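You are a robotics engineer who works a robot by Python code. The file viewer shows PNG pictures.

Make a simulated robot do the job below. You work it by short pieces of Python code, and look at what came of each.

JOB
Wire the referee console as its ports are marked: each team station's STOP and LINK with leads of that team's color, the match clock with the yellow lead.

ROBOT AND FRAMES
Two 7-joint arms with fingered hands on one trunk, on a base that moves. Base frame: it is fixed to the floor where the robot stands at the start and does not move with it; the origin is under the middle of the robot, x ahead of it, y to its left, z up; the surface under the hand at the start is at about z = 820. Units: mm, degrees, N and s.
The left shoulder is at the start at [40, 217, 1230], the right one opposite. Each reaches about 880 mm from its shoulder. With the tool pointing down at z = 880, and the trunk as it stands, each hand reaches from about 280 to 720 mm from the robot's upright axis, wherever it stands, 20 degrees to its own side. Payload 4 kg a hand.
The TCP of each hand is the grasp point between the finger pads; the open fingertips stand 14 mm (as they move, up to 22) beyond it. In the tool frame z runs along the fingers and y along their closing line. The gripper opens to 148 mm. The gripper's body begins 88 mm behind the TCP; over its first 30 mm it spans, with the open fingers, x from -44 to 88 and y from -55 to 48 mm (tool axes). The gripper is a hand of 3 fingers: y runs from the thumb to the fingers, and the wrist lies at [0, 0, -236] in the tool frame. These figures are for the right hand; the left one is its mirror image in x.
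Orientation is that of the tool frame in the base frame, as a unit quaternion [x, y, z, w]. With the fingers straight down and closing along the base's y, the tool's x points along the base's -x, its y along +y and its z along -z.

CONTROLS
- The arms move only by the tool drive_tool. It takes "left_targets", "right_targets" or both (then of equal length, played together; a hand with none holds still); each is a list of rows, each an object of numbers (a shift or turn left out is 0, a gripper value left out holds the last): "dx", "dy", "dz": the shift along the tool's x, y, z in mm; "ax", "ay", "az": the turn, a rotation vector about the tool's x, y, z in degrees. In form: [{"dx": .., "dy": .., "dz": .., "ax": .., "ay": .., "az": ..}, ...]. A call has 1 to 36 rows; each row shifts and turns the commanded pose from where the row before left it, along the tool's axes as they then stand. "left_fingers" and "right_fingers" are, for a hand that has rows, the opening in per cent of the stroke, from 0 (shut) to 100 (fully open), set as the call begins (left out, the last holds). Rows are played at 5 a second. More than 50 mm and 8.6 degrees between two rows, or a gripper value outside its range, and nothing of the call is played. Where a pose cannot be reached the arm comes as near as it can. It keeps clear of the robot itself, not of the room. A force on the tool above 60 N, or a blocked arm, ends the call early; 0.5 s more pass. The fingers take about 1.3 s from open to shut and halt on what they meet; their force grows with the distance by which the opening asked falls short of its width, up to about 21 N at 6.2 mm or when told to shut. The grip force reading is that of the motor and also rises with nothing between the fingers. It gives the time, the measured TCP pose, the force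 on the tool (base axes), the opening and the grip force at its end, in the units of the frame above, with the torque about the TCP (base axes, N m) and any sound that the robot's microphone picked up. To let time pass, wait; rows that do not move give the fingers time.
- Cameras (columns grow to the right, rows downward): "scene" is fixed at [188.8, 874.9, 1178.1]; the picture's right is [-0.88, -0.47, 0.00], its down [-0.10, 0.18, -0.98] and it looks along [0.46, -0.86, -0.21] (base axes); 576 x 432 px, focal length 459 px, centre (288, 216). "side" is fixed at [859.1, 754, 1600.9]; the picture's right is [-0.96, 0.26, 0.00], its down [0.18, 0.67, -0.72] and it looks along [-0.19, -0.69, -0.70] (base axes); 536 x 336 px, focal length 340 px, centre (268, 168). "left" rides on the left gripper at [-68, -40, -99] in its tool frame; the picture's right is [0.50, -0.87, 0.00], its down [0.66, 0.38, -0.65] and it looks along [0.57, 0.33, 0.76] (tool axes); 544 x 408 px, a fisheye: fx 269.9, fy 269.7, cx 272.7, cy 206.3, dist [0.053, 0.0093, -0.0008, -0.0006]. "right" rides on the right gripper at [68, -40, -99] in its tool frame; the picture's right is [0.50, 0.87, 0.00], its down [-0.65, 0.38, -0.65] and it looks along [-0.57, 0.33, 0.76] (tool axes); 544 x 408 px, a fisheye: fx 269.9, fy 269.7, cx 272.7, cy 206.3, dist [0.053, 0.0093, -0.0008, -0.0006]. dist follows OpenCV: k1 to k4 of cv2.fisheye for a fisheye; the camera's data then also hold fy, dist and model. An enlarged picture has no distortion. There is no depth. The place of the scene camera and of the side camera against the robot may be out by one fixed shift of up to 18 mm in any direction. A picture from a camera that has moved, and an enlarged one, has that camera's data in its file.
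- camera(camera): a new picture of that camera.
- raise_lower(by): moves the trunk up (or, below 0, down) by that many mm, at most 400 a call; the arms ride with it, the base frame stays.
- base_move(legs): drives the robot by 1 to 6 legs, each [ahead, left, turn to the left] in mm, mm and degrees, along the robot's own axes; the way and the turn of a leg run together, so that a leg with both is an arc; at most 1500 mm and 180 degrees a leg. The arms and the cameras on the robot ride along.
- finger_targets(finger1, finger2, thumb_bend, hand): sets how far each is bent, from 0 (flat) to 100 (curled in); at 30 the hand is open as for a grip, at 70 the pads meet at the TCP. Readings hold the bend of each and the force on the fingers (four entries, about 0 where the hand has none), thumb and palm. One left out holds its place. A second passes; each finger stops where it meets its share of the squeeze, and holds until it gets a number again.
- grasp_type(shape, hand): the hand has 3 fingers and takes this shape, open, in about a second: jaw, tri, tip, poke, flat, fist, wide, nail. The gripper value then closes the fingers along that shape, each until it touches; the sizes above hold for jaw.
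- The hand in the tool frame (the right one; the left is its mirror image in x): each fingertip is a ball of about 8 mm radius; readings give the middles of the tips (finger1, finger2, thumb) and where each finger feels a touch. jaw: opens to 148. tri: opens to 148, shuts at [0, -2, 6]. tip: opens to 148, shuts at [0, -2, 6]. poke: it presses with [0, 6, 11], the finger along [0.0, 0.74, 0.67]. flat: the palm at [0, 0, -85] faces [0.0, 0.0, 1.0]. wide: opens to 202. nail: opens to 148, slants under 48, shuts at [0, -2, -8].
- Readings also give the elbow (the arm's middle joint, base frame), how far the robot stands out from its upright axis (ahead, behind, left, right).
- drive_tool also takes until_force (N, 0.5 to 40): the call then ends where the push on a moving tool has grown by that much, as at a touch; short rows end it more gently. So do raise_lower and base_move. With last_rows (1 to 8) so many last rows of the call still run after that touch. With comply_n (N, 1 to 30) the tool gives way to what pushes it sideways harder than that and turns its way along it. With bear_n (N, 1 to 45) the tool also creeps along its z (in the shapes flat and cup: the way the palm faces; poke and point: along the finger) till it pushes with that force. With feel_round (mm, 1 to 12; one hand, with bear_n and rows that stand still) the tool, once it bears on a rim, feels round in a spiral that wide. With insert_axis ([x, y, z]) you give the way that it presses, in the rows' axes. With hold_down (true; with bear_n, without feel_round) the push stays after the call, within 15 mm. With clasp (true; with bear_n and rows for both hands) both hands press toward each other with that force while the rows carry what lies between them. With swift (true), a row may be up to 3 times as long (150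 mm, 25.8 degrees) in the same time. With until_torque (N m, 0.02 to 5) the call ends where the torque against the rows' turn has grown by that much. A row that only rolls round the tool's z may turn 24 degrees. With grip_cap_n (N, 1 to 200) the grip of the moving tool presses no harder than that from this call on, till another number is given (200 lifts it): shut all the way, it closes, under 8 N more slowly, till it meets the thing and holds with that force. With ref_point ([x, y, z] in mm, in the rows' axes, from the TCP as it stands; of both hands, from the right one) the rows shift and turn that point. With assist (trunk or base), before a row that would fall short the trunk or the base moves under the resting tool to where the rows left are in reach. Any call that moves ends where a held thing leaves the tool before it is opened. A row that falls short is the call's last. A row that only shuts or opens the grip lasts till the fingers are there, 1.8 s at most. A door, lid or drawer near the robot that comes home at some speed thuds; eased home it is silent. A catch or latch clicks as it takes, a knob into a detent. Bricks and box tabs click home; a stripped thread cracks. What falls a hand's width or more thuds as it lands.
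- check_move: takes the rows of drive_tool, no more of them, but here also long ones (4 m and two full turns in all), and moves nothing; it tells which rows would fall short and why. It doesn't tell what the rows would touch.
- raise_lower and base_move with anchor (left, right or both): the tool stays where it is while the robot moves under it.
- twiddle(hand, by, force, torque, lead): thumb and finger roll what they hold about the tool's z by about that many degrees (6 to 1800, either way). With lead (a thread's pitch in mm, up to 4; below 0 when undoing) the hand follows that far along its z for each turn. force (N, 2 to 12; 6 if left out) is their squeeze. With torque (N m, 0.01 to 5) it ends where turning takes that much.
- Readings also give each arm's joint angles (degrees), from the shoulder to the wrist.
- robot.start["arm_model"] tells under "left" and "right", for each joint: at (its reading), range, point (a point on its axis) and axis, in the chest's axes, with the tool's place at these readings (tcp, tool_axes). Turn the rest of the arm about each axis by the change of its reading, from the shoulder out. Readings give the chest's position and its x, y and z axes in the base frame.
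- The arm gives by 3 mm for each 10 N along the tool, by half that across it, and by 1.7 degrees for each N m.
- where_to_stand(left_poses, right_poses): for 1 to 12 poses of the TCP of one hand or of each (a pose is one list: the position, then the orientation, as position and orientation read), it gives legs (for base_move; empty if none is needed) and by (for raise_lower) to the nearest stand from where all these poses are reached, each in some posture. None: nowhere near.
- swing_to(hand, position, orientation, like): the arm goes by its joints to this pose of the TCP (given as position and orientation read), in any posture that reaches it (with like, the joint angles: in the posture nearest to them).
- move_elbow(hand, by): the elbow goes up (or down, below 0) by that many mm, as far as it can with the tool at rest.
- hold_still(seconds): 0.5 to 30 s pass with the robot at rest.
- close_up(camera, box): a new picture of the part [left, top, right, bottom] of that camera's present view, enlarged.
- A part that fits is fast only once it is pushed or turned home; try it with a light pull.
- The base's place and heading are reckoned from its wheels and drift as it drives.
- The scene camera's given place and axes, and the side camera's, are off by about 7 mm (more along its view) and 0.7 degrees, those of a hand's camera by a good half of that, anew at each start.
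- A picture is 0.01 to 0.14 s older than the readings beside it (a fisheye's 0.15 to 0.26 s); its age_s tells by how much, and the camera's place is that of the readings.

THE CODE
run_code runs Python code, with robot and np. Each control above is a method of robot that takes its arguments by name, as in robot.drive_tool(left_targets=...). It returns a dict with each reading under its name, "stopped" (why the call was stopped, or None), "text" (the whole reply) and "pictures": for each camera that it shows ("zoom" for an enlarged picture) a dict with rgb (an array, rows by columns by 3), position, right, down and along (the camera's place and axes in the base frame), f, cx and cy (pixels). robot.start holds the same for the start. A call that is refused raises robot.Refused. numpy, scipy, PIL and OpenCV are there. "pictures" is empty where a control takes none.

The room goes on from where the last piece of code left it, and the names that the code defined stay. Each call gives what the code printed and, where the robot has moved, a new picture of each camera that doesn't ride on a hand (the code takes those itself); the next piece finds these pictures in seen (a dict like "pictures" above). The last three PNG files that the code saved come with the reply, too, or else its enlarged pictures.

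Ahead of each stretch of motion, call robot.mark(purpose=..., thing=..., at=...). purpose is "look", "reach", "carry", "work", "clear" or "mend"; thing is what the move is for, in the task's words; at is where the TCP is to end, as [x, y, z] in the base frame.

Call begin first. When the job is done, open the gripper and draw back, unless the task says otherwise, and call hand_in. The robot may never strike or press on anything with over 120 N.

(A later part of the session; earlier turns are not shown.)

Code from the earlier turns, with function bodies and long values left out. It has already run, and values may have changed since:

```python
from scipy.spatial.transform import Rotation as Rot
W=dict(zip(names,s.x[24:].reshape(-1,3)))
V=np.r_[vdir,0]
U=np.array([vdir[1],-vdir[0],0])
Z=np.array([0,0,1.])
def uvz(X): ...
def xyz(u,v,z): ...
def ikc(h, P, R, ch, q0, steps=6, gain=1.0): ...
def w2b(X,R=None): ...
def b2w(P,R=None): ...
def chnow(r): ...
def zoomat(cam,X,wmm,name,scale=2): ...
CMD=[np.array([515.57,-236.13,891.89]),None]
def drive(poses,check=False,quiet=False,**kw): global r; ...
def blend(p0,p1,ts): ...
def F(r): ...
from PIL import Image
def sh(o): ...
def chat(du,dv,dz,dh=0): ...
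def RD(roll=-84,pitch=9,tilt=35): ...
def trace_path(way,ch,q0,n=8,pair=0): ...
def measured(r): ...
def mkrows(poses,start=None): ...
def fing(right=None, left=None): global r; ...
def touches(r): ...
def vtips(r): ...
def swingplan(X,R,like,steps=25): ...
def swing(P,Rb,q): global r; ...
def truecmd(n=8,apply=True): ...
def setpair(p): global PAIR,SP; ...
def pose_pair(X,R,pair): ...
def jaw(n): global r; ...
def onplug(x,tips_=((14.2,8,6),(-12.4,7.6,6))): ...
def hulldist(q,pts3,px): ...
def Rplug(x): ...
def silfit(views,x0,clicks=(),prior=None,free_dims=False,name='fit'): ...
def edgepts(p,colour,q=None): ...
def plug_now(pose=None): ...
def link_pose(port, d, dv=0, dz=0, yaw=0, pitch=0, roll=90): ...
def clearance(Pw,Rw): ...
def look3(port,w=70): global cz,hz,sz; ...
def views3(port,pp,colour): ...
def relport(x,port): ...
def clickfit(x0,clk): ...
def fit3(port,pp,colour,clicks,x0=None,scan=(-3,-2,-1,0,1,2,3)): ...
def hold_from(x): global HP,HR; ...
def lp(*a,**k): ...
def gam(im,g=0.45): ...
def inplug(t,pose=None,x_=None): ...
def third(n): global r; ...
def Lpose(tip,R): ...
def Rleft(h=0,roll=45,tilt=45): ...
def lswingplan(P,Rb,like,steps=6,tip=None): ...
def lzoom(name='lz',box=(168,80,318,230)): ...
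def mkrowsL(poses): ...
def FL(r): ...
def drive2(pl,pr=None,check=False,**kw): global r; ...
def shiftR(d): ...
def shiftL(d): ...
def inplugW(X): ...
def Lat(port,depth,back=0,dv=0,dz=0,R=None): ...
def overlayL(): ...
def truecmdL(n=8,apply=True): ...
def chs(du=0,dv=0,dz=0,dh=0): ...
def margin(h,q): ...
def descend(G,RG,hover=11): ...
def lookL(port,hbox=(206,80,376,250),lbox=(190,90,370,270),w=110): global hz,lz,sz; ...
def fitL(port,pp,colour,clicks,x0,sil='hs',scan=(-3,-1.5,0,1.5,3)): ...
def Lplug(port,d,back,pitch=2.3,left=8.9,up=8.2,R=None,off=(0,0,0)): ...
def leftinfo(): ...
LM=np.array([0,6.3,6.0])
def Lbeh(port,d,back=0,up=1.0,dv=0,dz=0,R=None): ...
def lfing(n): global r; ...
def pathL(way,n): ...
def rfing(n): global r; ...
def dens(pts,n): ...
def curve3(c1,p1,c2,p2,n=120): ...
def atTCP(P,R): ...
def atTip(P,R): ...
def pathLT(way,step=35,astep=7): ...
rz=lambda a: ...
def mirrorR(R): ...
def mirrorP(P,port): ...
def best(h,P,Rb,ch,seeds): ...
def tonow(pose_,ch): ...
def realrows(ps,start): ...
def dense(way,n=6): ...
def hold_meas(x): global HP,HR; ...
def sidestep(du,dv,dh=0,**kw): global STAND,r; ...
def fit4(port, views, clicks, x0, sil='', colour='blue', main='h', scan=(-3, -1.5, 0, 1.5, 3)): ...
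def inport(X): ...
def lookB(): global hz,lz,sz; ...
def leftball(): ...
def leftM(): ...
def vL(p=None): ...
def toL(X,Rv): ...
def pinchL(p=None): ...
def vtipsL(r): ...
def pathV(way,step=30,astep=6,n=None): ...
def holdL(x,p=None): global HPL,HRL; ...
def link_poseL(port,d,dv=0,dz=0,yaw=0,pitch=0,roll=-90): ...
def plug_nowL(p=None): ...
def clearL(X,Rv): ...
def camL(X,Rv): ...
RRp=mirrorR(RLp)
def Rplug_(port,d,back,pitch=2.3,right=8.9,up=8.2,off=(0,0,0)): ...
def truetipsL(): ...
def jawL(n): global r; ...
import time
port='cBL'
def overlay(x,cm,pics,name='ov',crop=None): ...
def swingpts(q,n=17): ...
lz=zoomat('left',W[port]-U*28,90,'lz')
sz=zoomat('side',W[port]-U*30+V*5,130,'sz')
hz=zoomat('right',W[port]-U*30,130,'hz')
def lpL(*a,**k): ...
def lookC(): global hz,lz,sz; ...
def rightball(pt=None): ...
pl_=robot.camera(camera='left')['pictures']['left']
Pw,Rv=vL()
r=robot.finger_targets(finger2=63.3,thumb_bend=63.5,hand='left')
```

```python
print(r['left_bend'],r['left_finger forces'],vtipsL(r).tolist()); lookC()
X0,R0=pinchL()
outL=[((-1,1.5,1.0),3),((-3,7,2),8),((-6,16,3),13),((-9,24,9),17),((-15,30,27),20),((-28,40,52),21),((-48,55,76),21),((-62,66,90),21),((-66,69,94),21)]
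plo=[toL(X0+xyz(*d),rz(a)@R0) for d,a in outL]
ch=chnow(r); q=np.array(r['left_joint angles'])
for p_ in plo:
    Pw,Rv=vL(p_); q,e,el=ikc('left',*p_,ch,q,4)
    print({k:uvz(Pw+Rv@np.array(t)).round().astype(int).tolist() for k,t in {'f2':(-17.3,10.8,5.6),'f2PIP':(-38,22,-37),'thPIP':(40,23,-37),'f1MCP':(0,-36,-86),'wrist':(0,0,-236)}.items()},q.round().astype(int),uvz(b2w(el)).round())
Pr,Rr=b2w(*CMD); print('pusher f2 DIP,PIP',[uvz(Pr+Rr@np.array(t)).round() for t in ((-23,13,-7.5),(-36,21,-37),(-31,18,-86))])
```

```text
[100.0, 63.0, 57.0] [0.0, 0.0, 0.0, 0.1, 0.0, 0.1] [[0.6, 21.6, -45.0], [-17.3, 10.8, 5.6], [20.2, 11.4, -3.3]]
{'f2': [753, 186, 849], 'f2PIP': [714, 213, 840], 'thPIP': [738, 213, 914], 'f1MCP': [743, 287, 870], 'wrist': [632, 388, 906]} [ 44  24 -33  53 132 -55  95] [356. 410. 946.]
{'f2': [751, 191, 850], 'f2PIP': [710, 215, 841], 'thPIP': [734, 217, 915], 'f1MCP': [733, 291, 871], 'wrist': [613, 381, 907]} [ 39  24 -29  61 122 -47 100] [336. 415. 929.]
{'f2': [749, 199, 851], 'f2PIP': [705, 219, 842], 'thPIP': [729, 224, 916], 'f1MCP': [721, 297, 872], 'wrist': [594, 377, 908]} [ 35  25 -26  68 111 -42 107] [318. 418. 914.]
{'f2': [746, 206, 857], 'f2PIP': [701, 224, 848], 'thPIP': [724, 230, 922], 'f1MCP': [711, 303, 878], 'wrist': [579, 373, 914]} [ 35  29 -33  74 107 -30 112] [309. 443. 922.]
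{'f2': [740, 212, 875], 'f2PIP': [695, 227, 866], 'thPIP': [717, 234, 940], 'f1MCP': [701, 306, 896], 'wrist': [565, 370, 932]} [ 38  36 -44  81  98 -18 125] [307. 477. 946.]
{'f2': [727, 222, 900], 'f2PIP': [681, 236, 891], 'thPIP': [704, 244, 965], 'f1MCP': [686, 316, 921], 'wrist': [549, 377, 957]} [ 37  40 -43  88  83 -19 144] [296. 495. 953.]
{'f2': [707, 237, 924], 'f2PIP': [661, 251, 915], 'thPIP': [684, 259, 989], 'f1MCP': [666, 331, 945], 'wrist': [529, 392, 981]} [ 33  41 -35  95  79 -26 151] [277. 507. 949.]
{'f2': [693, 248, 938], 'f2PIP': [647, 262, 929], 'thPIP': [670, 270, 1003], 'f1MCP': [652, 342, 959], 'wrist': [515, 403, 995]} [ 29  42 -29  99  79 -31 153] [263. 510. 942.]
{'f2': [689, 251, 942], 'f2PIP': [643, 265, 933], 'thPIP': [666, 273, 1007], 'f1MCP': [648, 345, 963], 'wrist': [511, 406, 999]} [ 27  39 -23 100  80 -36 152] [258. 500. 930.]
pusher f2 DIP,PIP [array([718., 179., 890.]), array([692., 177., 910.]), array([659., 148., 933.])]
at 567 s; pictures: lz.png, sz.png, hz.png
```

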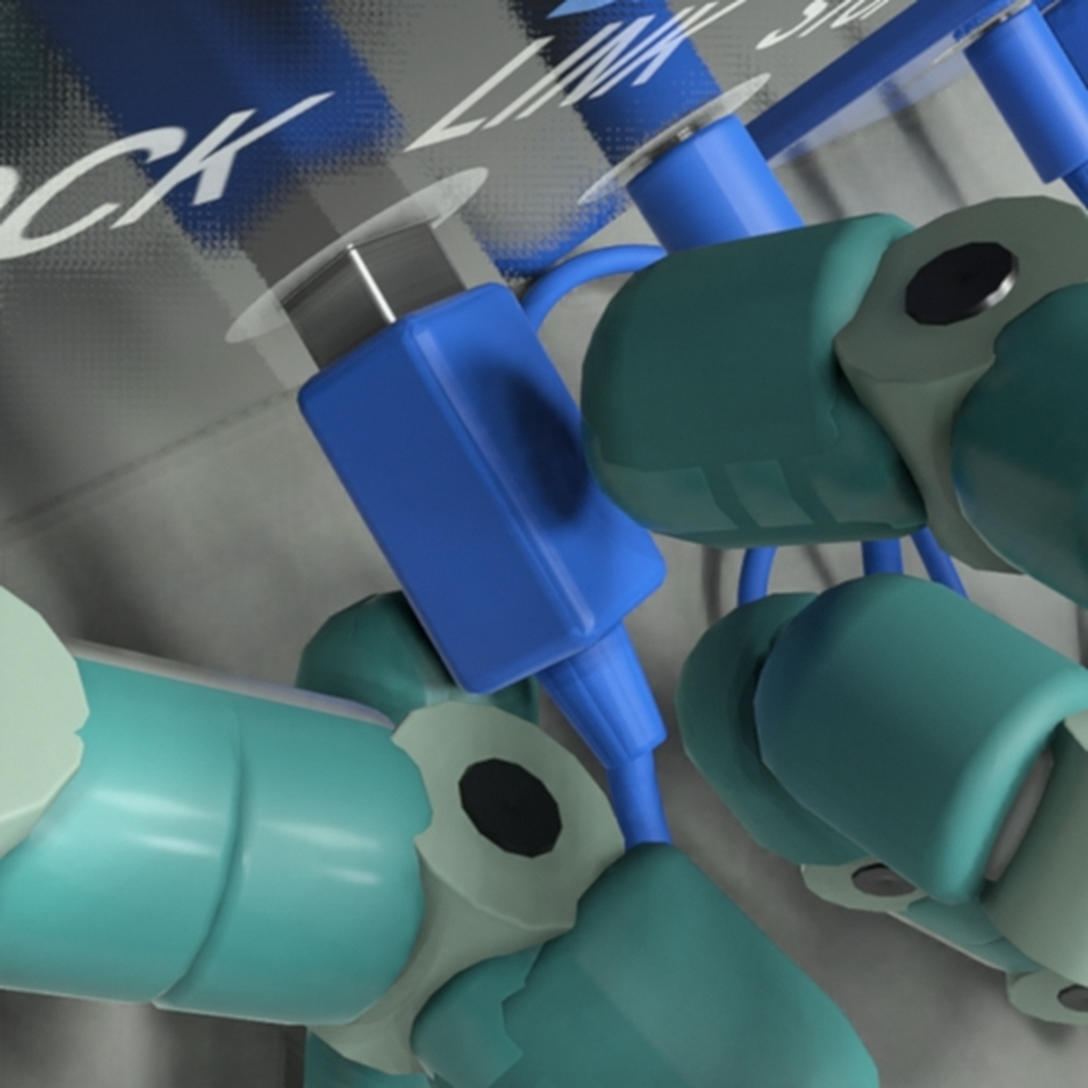

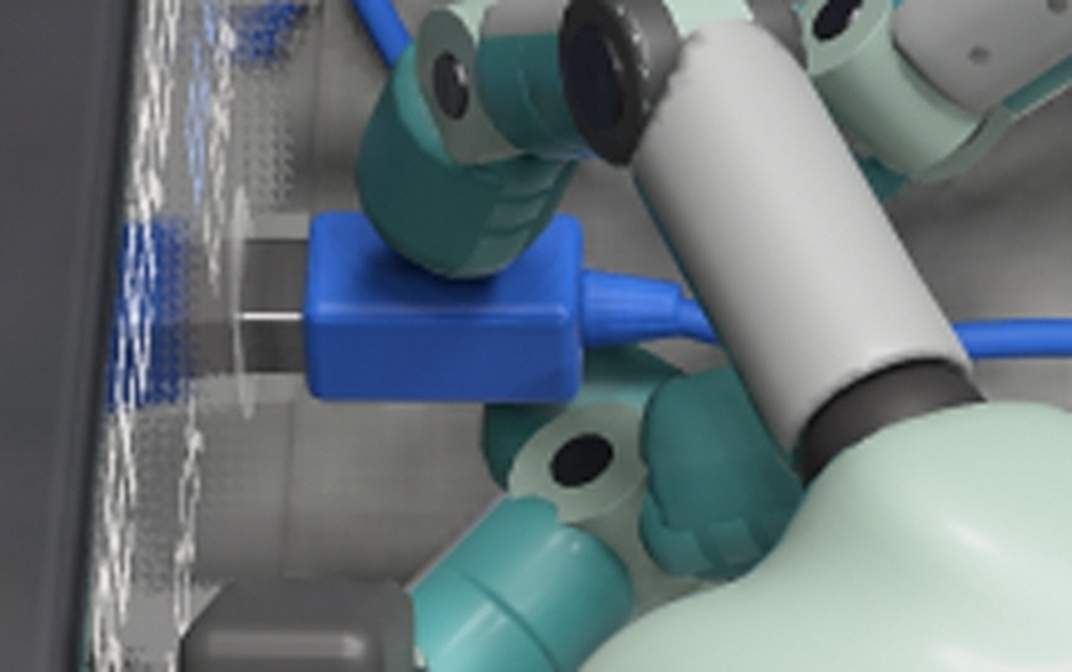

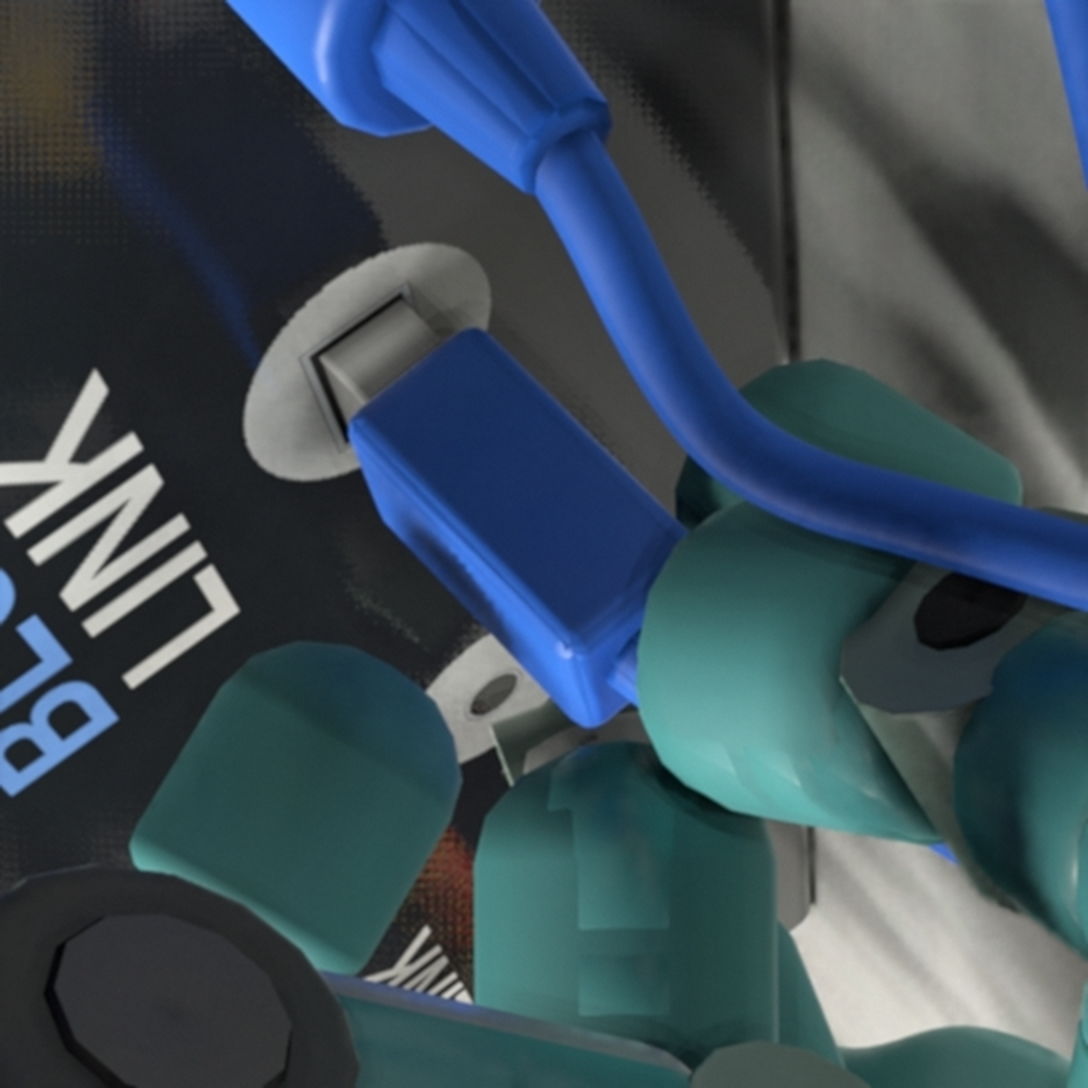

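```python
cl=[('l',(14,-4,6),(391,321)),('l',(-23,0,0),(638,753)),('s',(14,-4,6),(303,316)),('s',(-23,0,0),(680,307)),('h',(14,-4,-6),(373,403)),('h',(14,4,-6),(442,340))]
x,cm=fit4(port,{'l':(lz,'left',(356,256)),'s':(sz,'side',(244,301)),'h':(hz,'right',(368,362))},cl,np.r_[uvz(W[port]-U*20.3),0,-3.5,-90],sil='lsh',main='l',scan=(0,1.5,3))
rightball()
Mrel=xyz(*x[:3])+Rplug(x)@np.array([-22.3,0,0]); print('relief pt - port',uvz(Mrel-W[port]))
dgR=-RRp@np.array([0,1,1.]); dgR-=U*(dgR@U); dgR/=np.linalg.norm(dgR)
tgR=w2b(Mrel-U*0.8+dgR*1.2-RRp@LM,RRp); print('move',uvz(b2w(tgR[0])-b2w(CMD[0])))
outL=[((-1,2,-0.7),3,0),((-3,8,-1.0),8,0),((-6,17,-0.5),13,0),((-9,25,6),17,2),((-15,32,25),19,7),((-28,42,52),20,14),((-48,58,80),20,21),((-64,72,100),20,26),((-72,78,108),20,29),((-72,78,108),20,29)]
plo=[toL(X0+xyz(*d),rz(a)@Rot.from_rotvec(U*np.radians(b)).as_matrix()@R0) for d,a,b in outL]
pr=[tuple(CMD)]*5+blend(CMD,tgR,[.2,.6,.9,1,1])
drive2(plo,pr,check=True)
```

```text
left port residual [-2.5 -0.1 -0.5]
   side port residual [ 0.1  0.8 -0.8]
   right port residual [-0.6  0.4 -0.3]
[(0, 1.8), (1.5, 1.4), (3, 1.5)]
clicks only clickfit [765.2 184.  863.6  -2.3  -2.3 -91. ] 0.68
   tip - port uvz [ 5.8 -0.7 -0.1]
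centre [765.3 184.4 863.7] head -1.0 pitch -2.9 roll -89.3 sd [0.  0.  0.  0.3 0.2 0.4] n [115, 122, 141] rms 0.61 
   tip - port uvz [5.9 0.2 0.4]
   misses [0.3, 0.3, 0.1, 0.8, 0.6, 0.4]
right ball in plug: meas [-30.2 -14.4  14.4] anchored [-30.8 -14.   14.2] cmd [-31.4 -14.4  14.9]
relief pt - port [-42.8   1.1  -2.1]
move [ 9.9 18.2 -7.2]
check: every row is in reach
left fingertips at the last pose, as now bent (base frame): [[692.0, 129.0, 1001.0], [723.0, 115.0, 957.0], [731.0, 103.0, 994.0]]
right fingertips at the last pose, as now bent (base frame): [[765.0, 13.0, 858.0], [767.0, 24.0, 870.0], [717.0, 18.0, 875.0]]
at 567 s; pictures: scene, side
```

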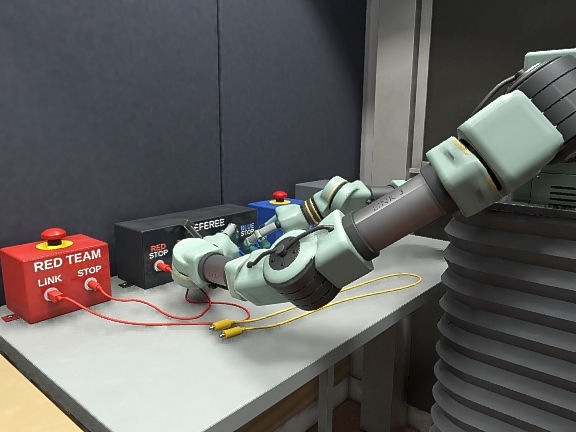

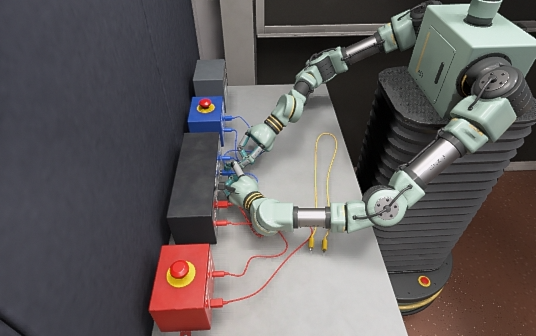

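```python
robot.mark(purpose='reach',thing='strain relief of the blue LINK plug, to push it home',at=list(map(float,tgR[0])))
rfing(62.5)
drive2(plo,pr); time.sleep(0.3); lookC()
```

```text
t 568.0 [62.0, 62.0, 99.0] [[19.4, 10.8, 6.3], [-20.3, 11.0, 6.1]] ff [0.1, 0.0, 0.0, 0.1, 0.0, 0.0]
   force u,v,z [-0.1 -0.1  0.1]
t 570.8 stop None P [734.7 116.1 975.2] uvz [690.8 275.9 975.2] F [0.1, -0.5, 0.2] T [0.0, 0.02, 0.03] q [ 39.  36. -21. 108.  76. -84. 173.] base [74.9, 48.2, -12.4]
   bend [100.0, 63.0, 58.0] ff [0.1, 0.0, 0.0, 0.0, 0.0, 0.0] tips [[18.4, -11.3, -45.0], [18.0, 9.6, 5.6], [-0.2, -23.2, -3.3]] grip 0.1
   > left joints allow a turn about the tool's z of: [360.0, 0.0]
   > right joints allow a turn about the tool's z of: [130.0, -200.0]
   left meas-cmd [ 0.9 -1.6 -0.3] | right [ 1.5  0.6 -1.3] ff [0.0, 0.0, 0.1, 0.1, 0.0, 0.1]
   left force u,v,z [ 0.2 -0.5  0.2] ff [0.1, 0.0, 0.0, 0.0, 0.0, 0.0] touch None
   force u,v,z [ 0.3 -0.  -1. ]
at 571 s; pictures: scene, side, lz.png, sz.png, hz.png
```

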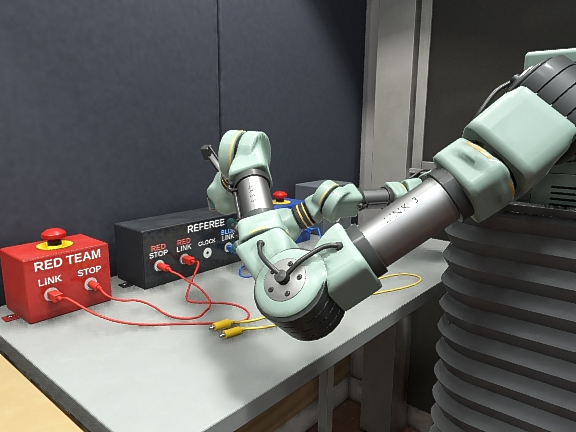

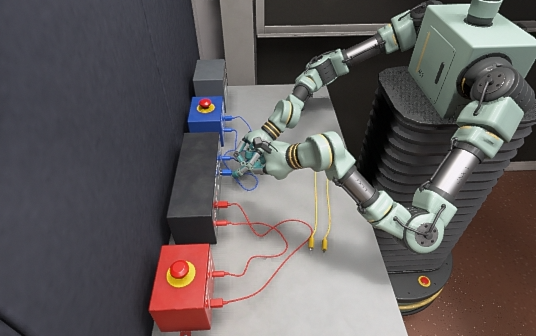

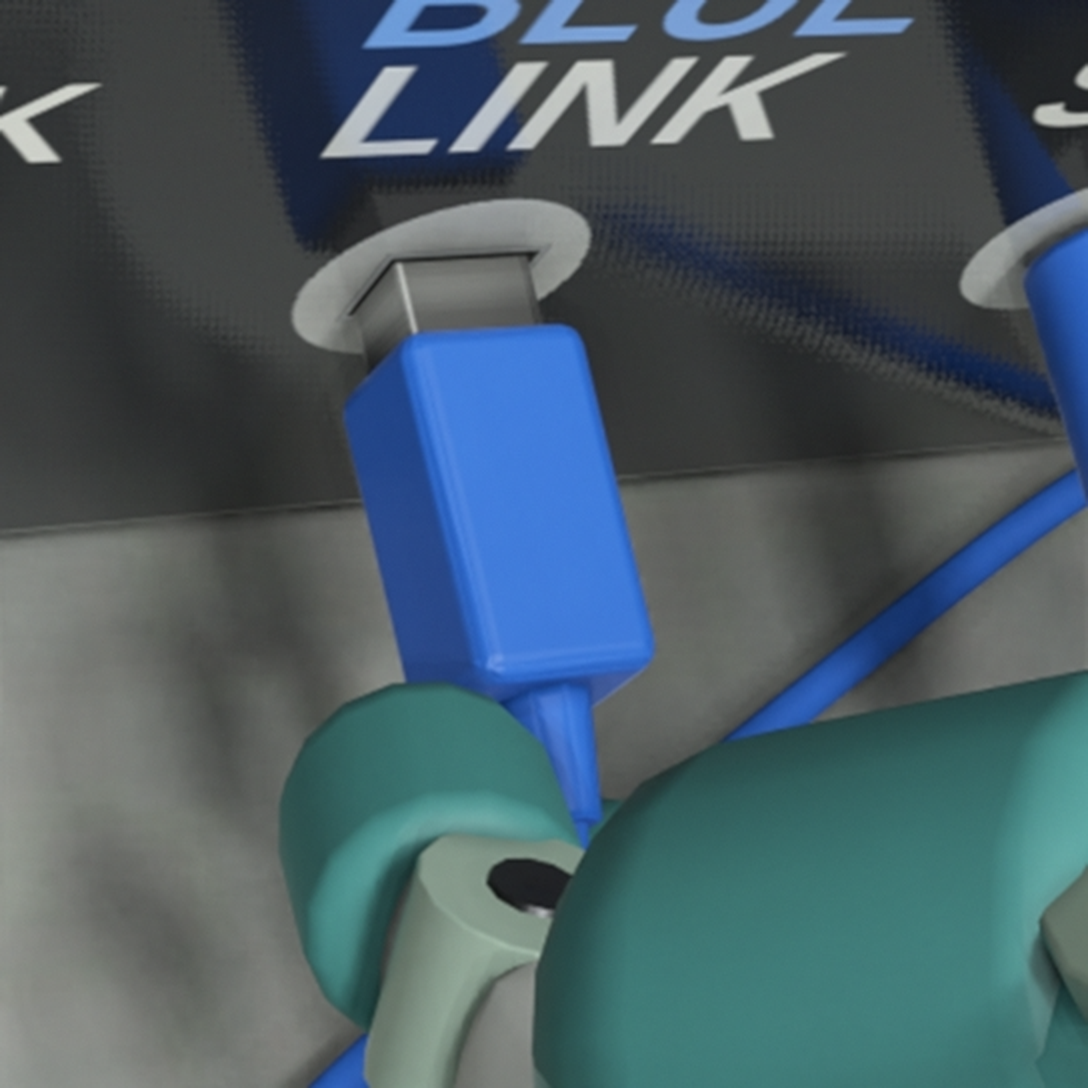

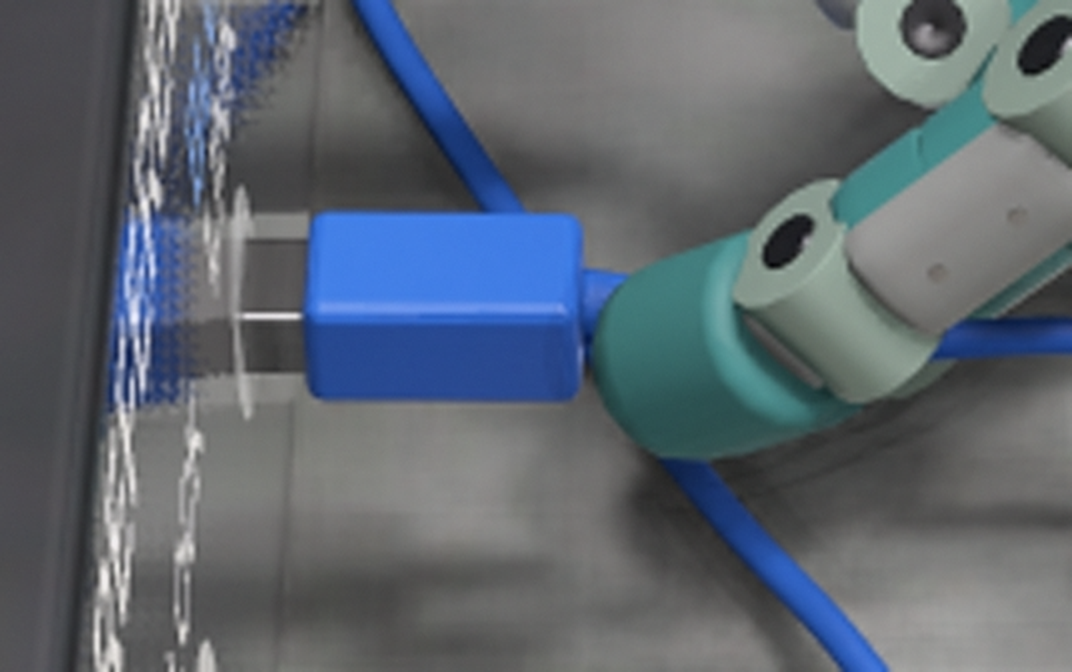

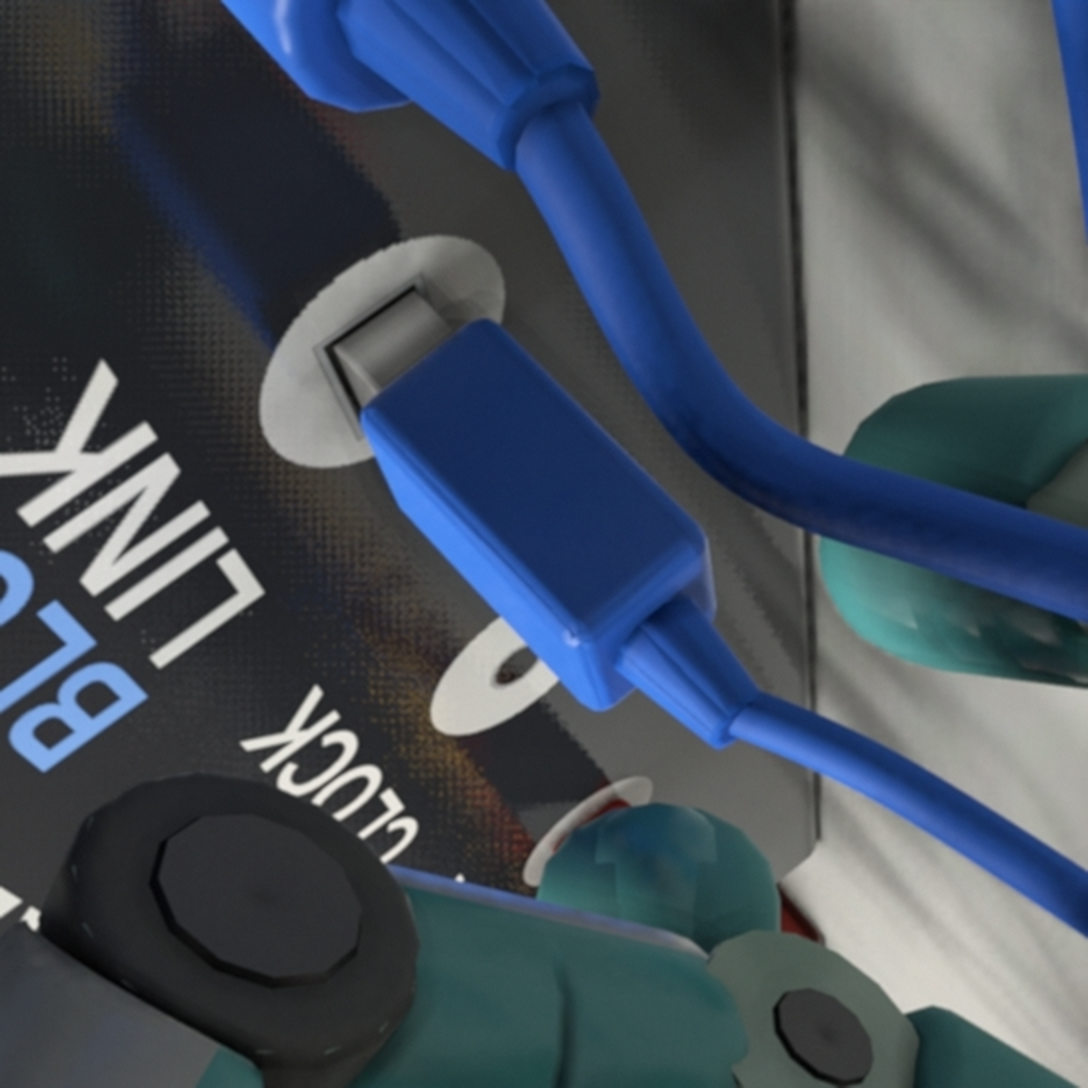

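```python
cl=[('l',(14,-4,6),(415,335)),('s',(14,-4,6),(303,316)),('h',(14,-4,-6),(384,392)),('h',(14,4,-6),(453,332)),('h',(-23,0,0),(739,722))]
x,cm=fit4(port,{'l':(lz,'left',(441,275)),'s':(sz,'side',(244,301)),'h':(hz,'right',(382,351))},cl,x,sil='lsh',main='h',scan=(-1.5,0,1.5))
truecmd(); rightball(LM); print('meas-cmd',uvz(measured(r)[0]-CMD[0]))
```

```text
left port residual [-0.3 -1.   0.4]
   side port residual [ 0.1  0.8 -0.8]
   right port residual [-1.1  0.9  0.5]
[(-1.5, 1.8), (0, 1.4), (1.5, 1.4)]
clicks only clickfit [765.3 184.3 863.5  -2.7  -3.3 -89.5] 0.63
   tip - port uvz [ 5.8 -0.6  0.3]
centre [765.3 184.2 863.7] head -0.7 pitch -2.7 roll -91.7 sd [0.  0.  0.  0.2 0.2 0.3] n [186, 141, 114] rms 0.49 
   tip - port uvz [5.9 0.2 0.3]
   misses [0.7, 0.3, 0.8, 0.1, 0.3]
   true cmd - CMD [-0.2 -0.2 -0.4] sd 0.28
right ball in plug: meas [-21.6   0.1  -0.6] anchored [-21.9   2.2  -0.3] cmd [-23.3  -0.7   0.4]
meas-cmd [ 1.7  0.8 -0.8]
at 571 s; pictures: scene, side
```

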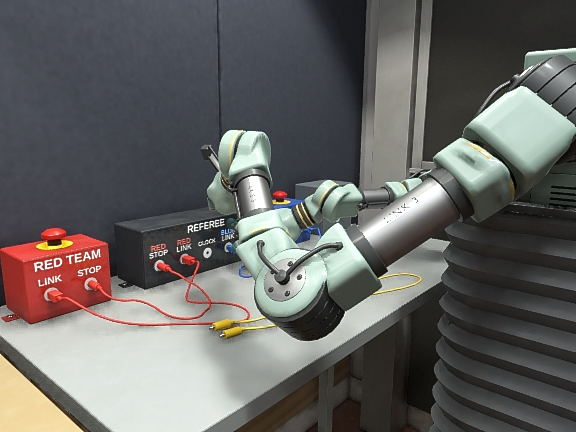

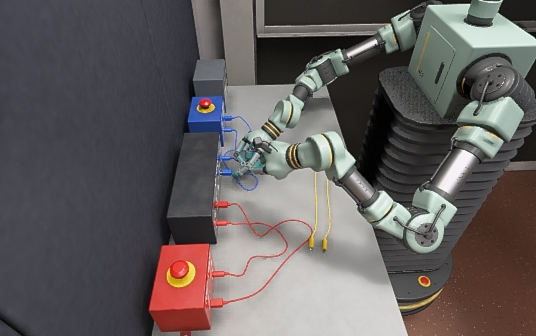

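```python
rfing(71); print(r['right_fingertips'])
Pr,Rr=b2w(*measured(r)); print([inplugW(Pr+Rr@np.array(t)).round(1).tolist() for t in r['right_fingertips'][:2]]); time.sleep(0.3); lookC()
```

```text
t 572.2 [70.0, 69.0, 100.0] [[8.5, 3.4, 6.3], [-9.7, 2.5, 5.4]] ff [7.3, 8.8, 0.0, 0.0, 0.0, 0.0]
   touch f1 x 3.6 down 7.1 fwd 0.9
   touch f2 x -3.8 down 7.4 fwd 1.6
   force u,v,z [-1.3  0.3  0.1]
[[8.5, 3.4, 6.3], [-9.7, 2.5, 5.4], [-0.4, 27.8, -39.3]]
[[-21.9, -6.6, -5.6], [-21.4, 5.4, 8.1]]
at 572 s; pictures: scene, side, lz.png, sz.png, hz.png
```

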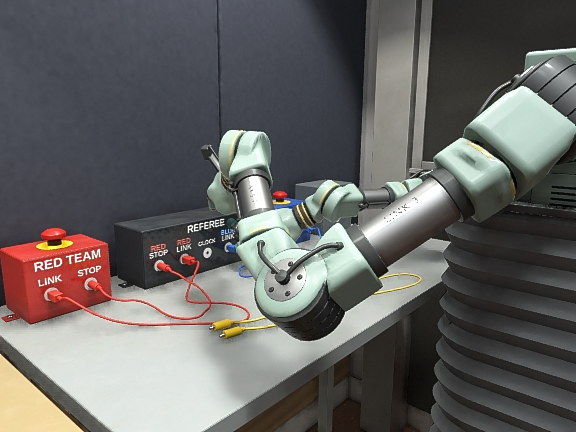

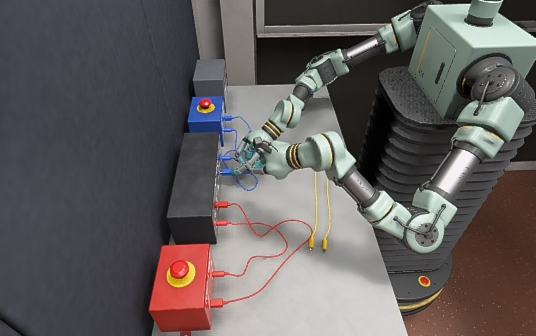

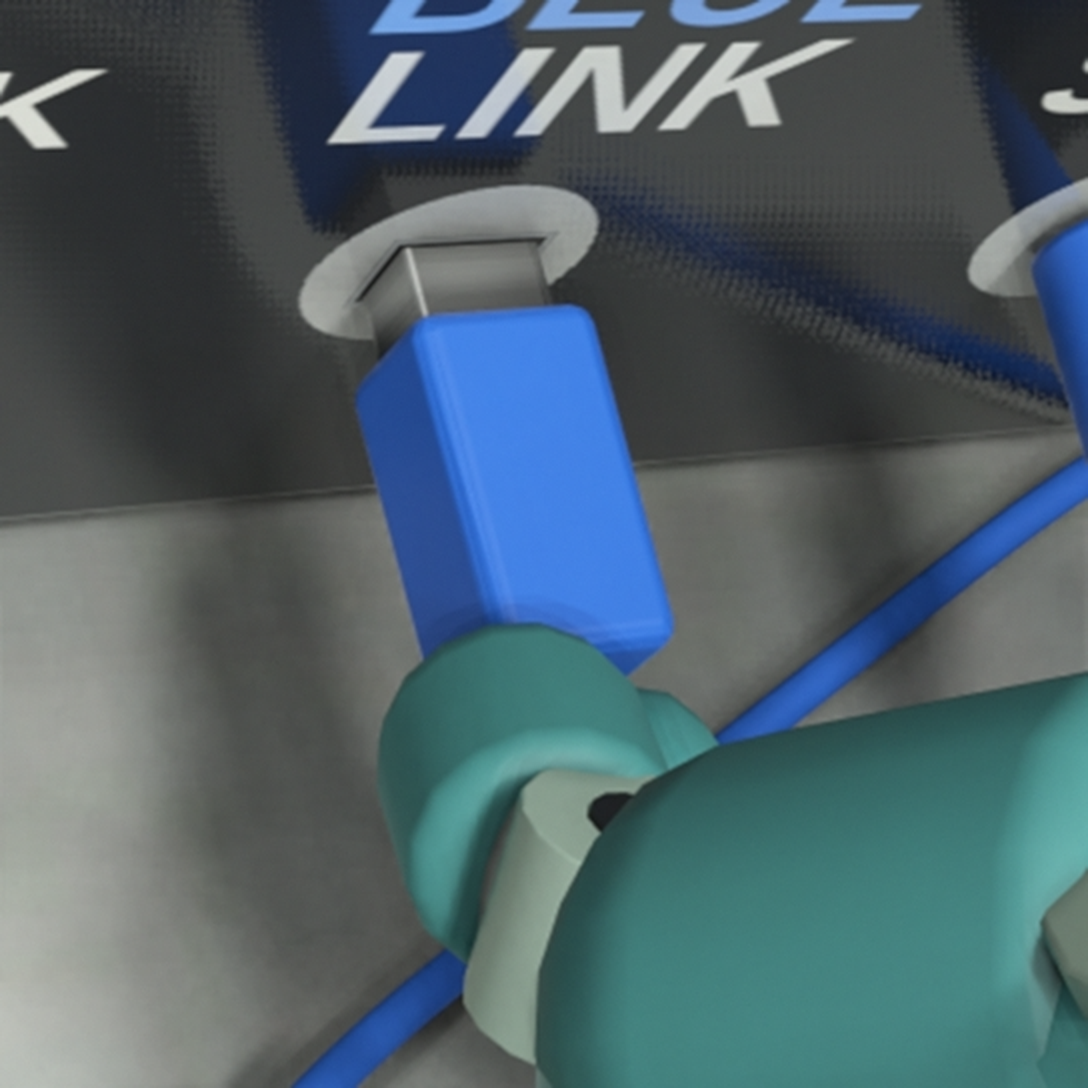

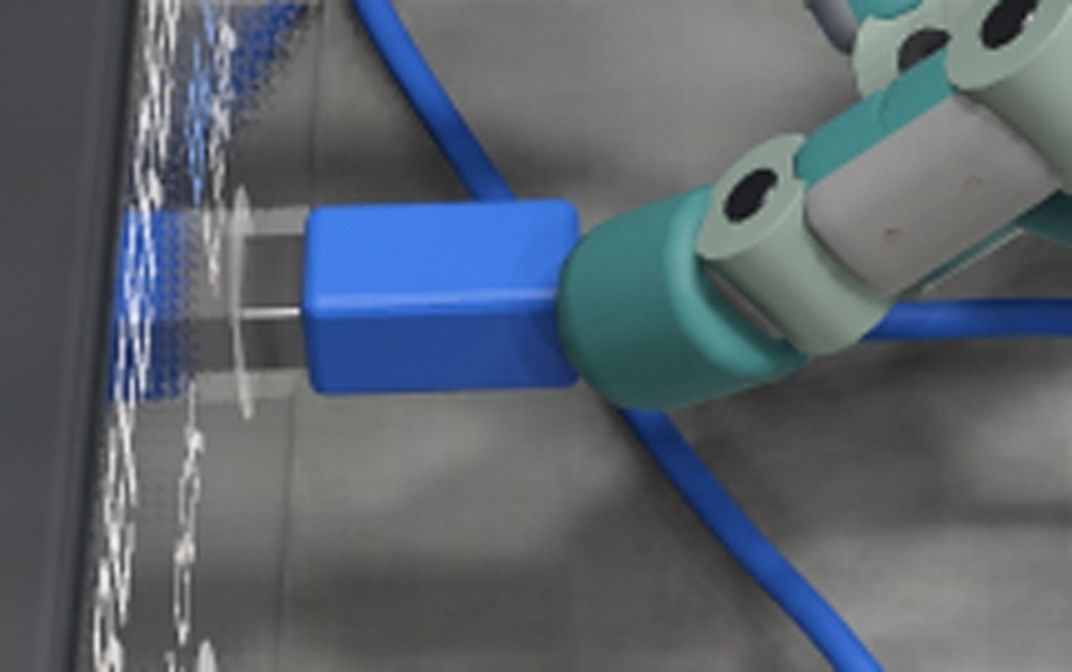

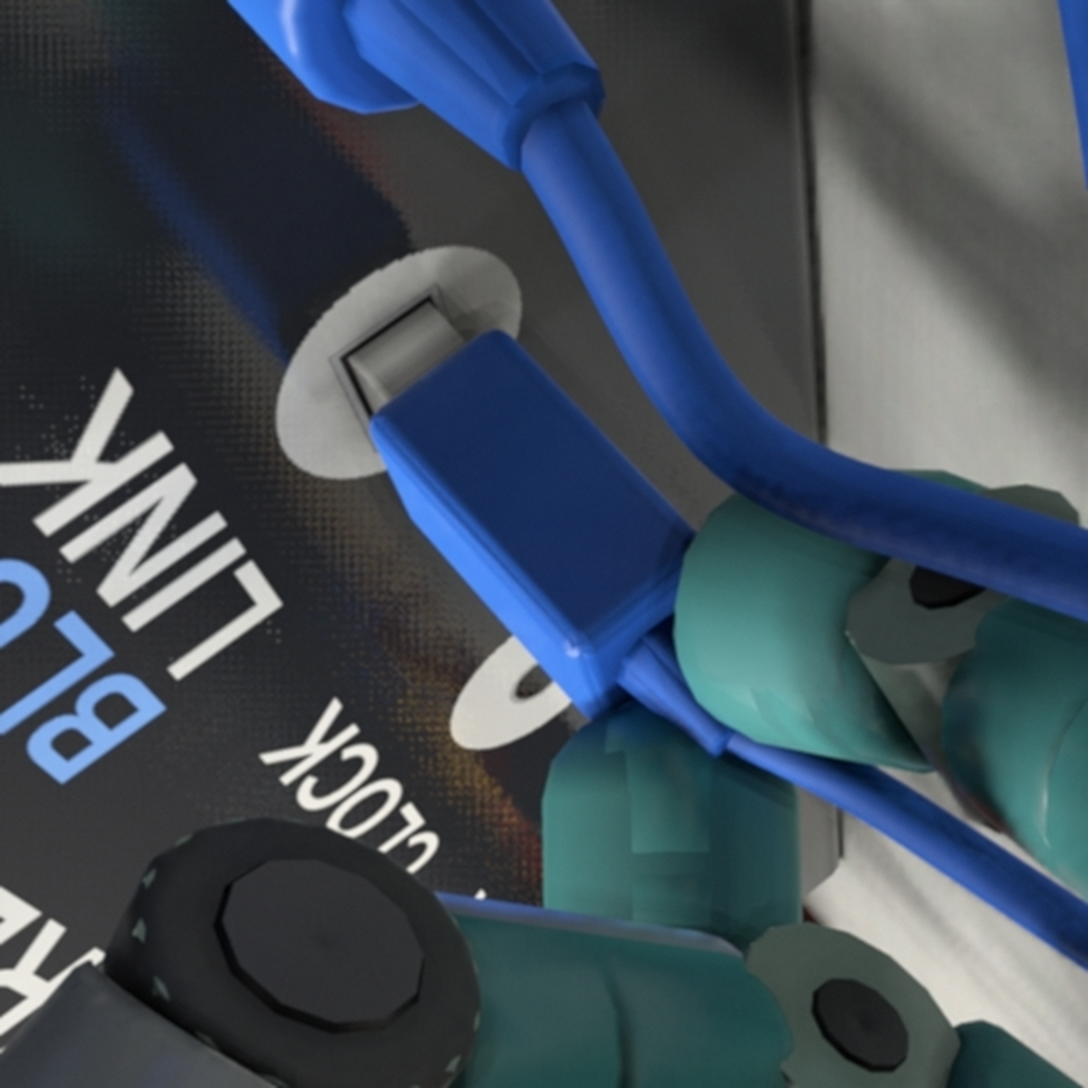

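```python
robot.mark(purpose='work',thing='blue LINK plug into the console BLUE LINK port',at=list(map(float,shiftR(U*7)[0])))
CM0=[CMD[0].copy(),CMD[1].copy()]
drive([shiftR(U*a+V*min(a/7,1)*1.7-Z*min(a/8,1)*0.4) for a in (1.2,3.4,5.8,8.2,10.4,12.0,12.6,12.6,12.6)]); F(r); touches(r); print([l for l in r['text'].split('\n') if 'sound' in l.lower() or 'hear' in l.lower()]); time.sleep(0.3); lookC()
```

```text
t 574.2 stop None P [770.1  14.9 868.3] uvz [747.7 185.  868.3] F [-15.5, 3.5, -0.2] T [0.03, 0.14, 0.09] q [ 61.   8. -77.  73.  34. -46. -67.] base [74.8, 48.3, -12.4]
   bend [69.0, 69.0, 100.0] ff [12.0, 9.9, 0.0, 0.0, 0.0, 0.0] tips [[8.8, 6.0, 6.2], [-8.0, 6.3, 6.4], [0.3, 26.7, -41.0]] grip 11.0
   > right_touch: [[5.8, 3.5, 6.7], [-3.9, 5.2, 6.4], -]
   > right joints allow a turn about the tool's z of: [140.0, -200.0]
   pinch uvz [745.4 188.8 860.8] meas-cmd [-6.7  3.7 -0.7] rot [0.1 0.4 0.6]
   force u,v,z [-16.1   0.6   0.1]
   touch f1 x 5.8 down 7.5 fwd 1.0
   touch f2 x -3.9 down 8.2 fwd -0.6
[]
at 574 s; pictures: scene, side, lz.png, sz.png, hz.png
```

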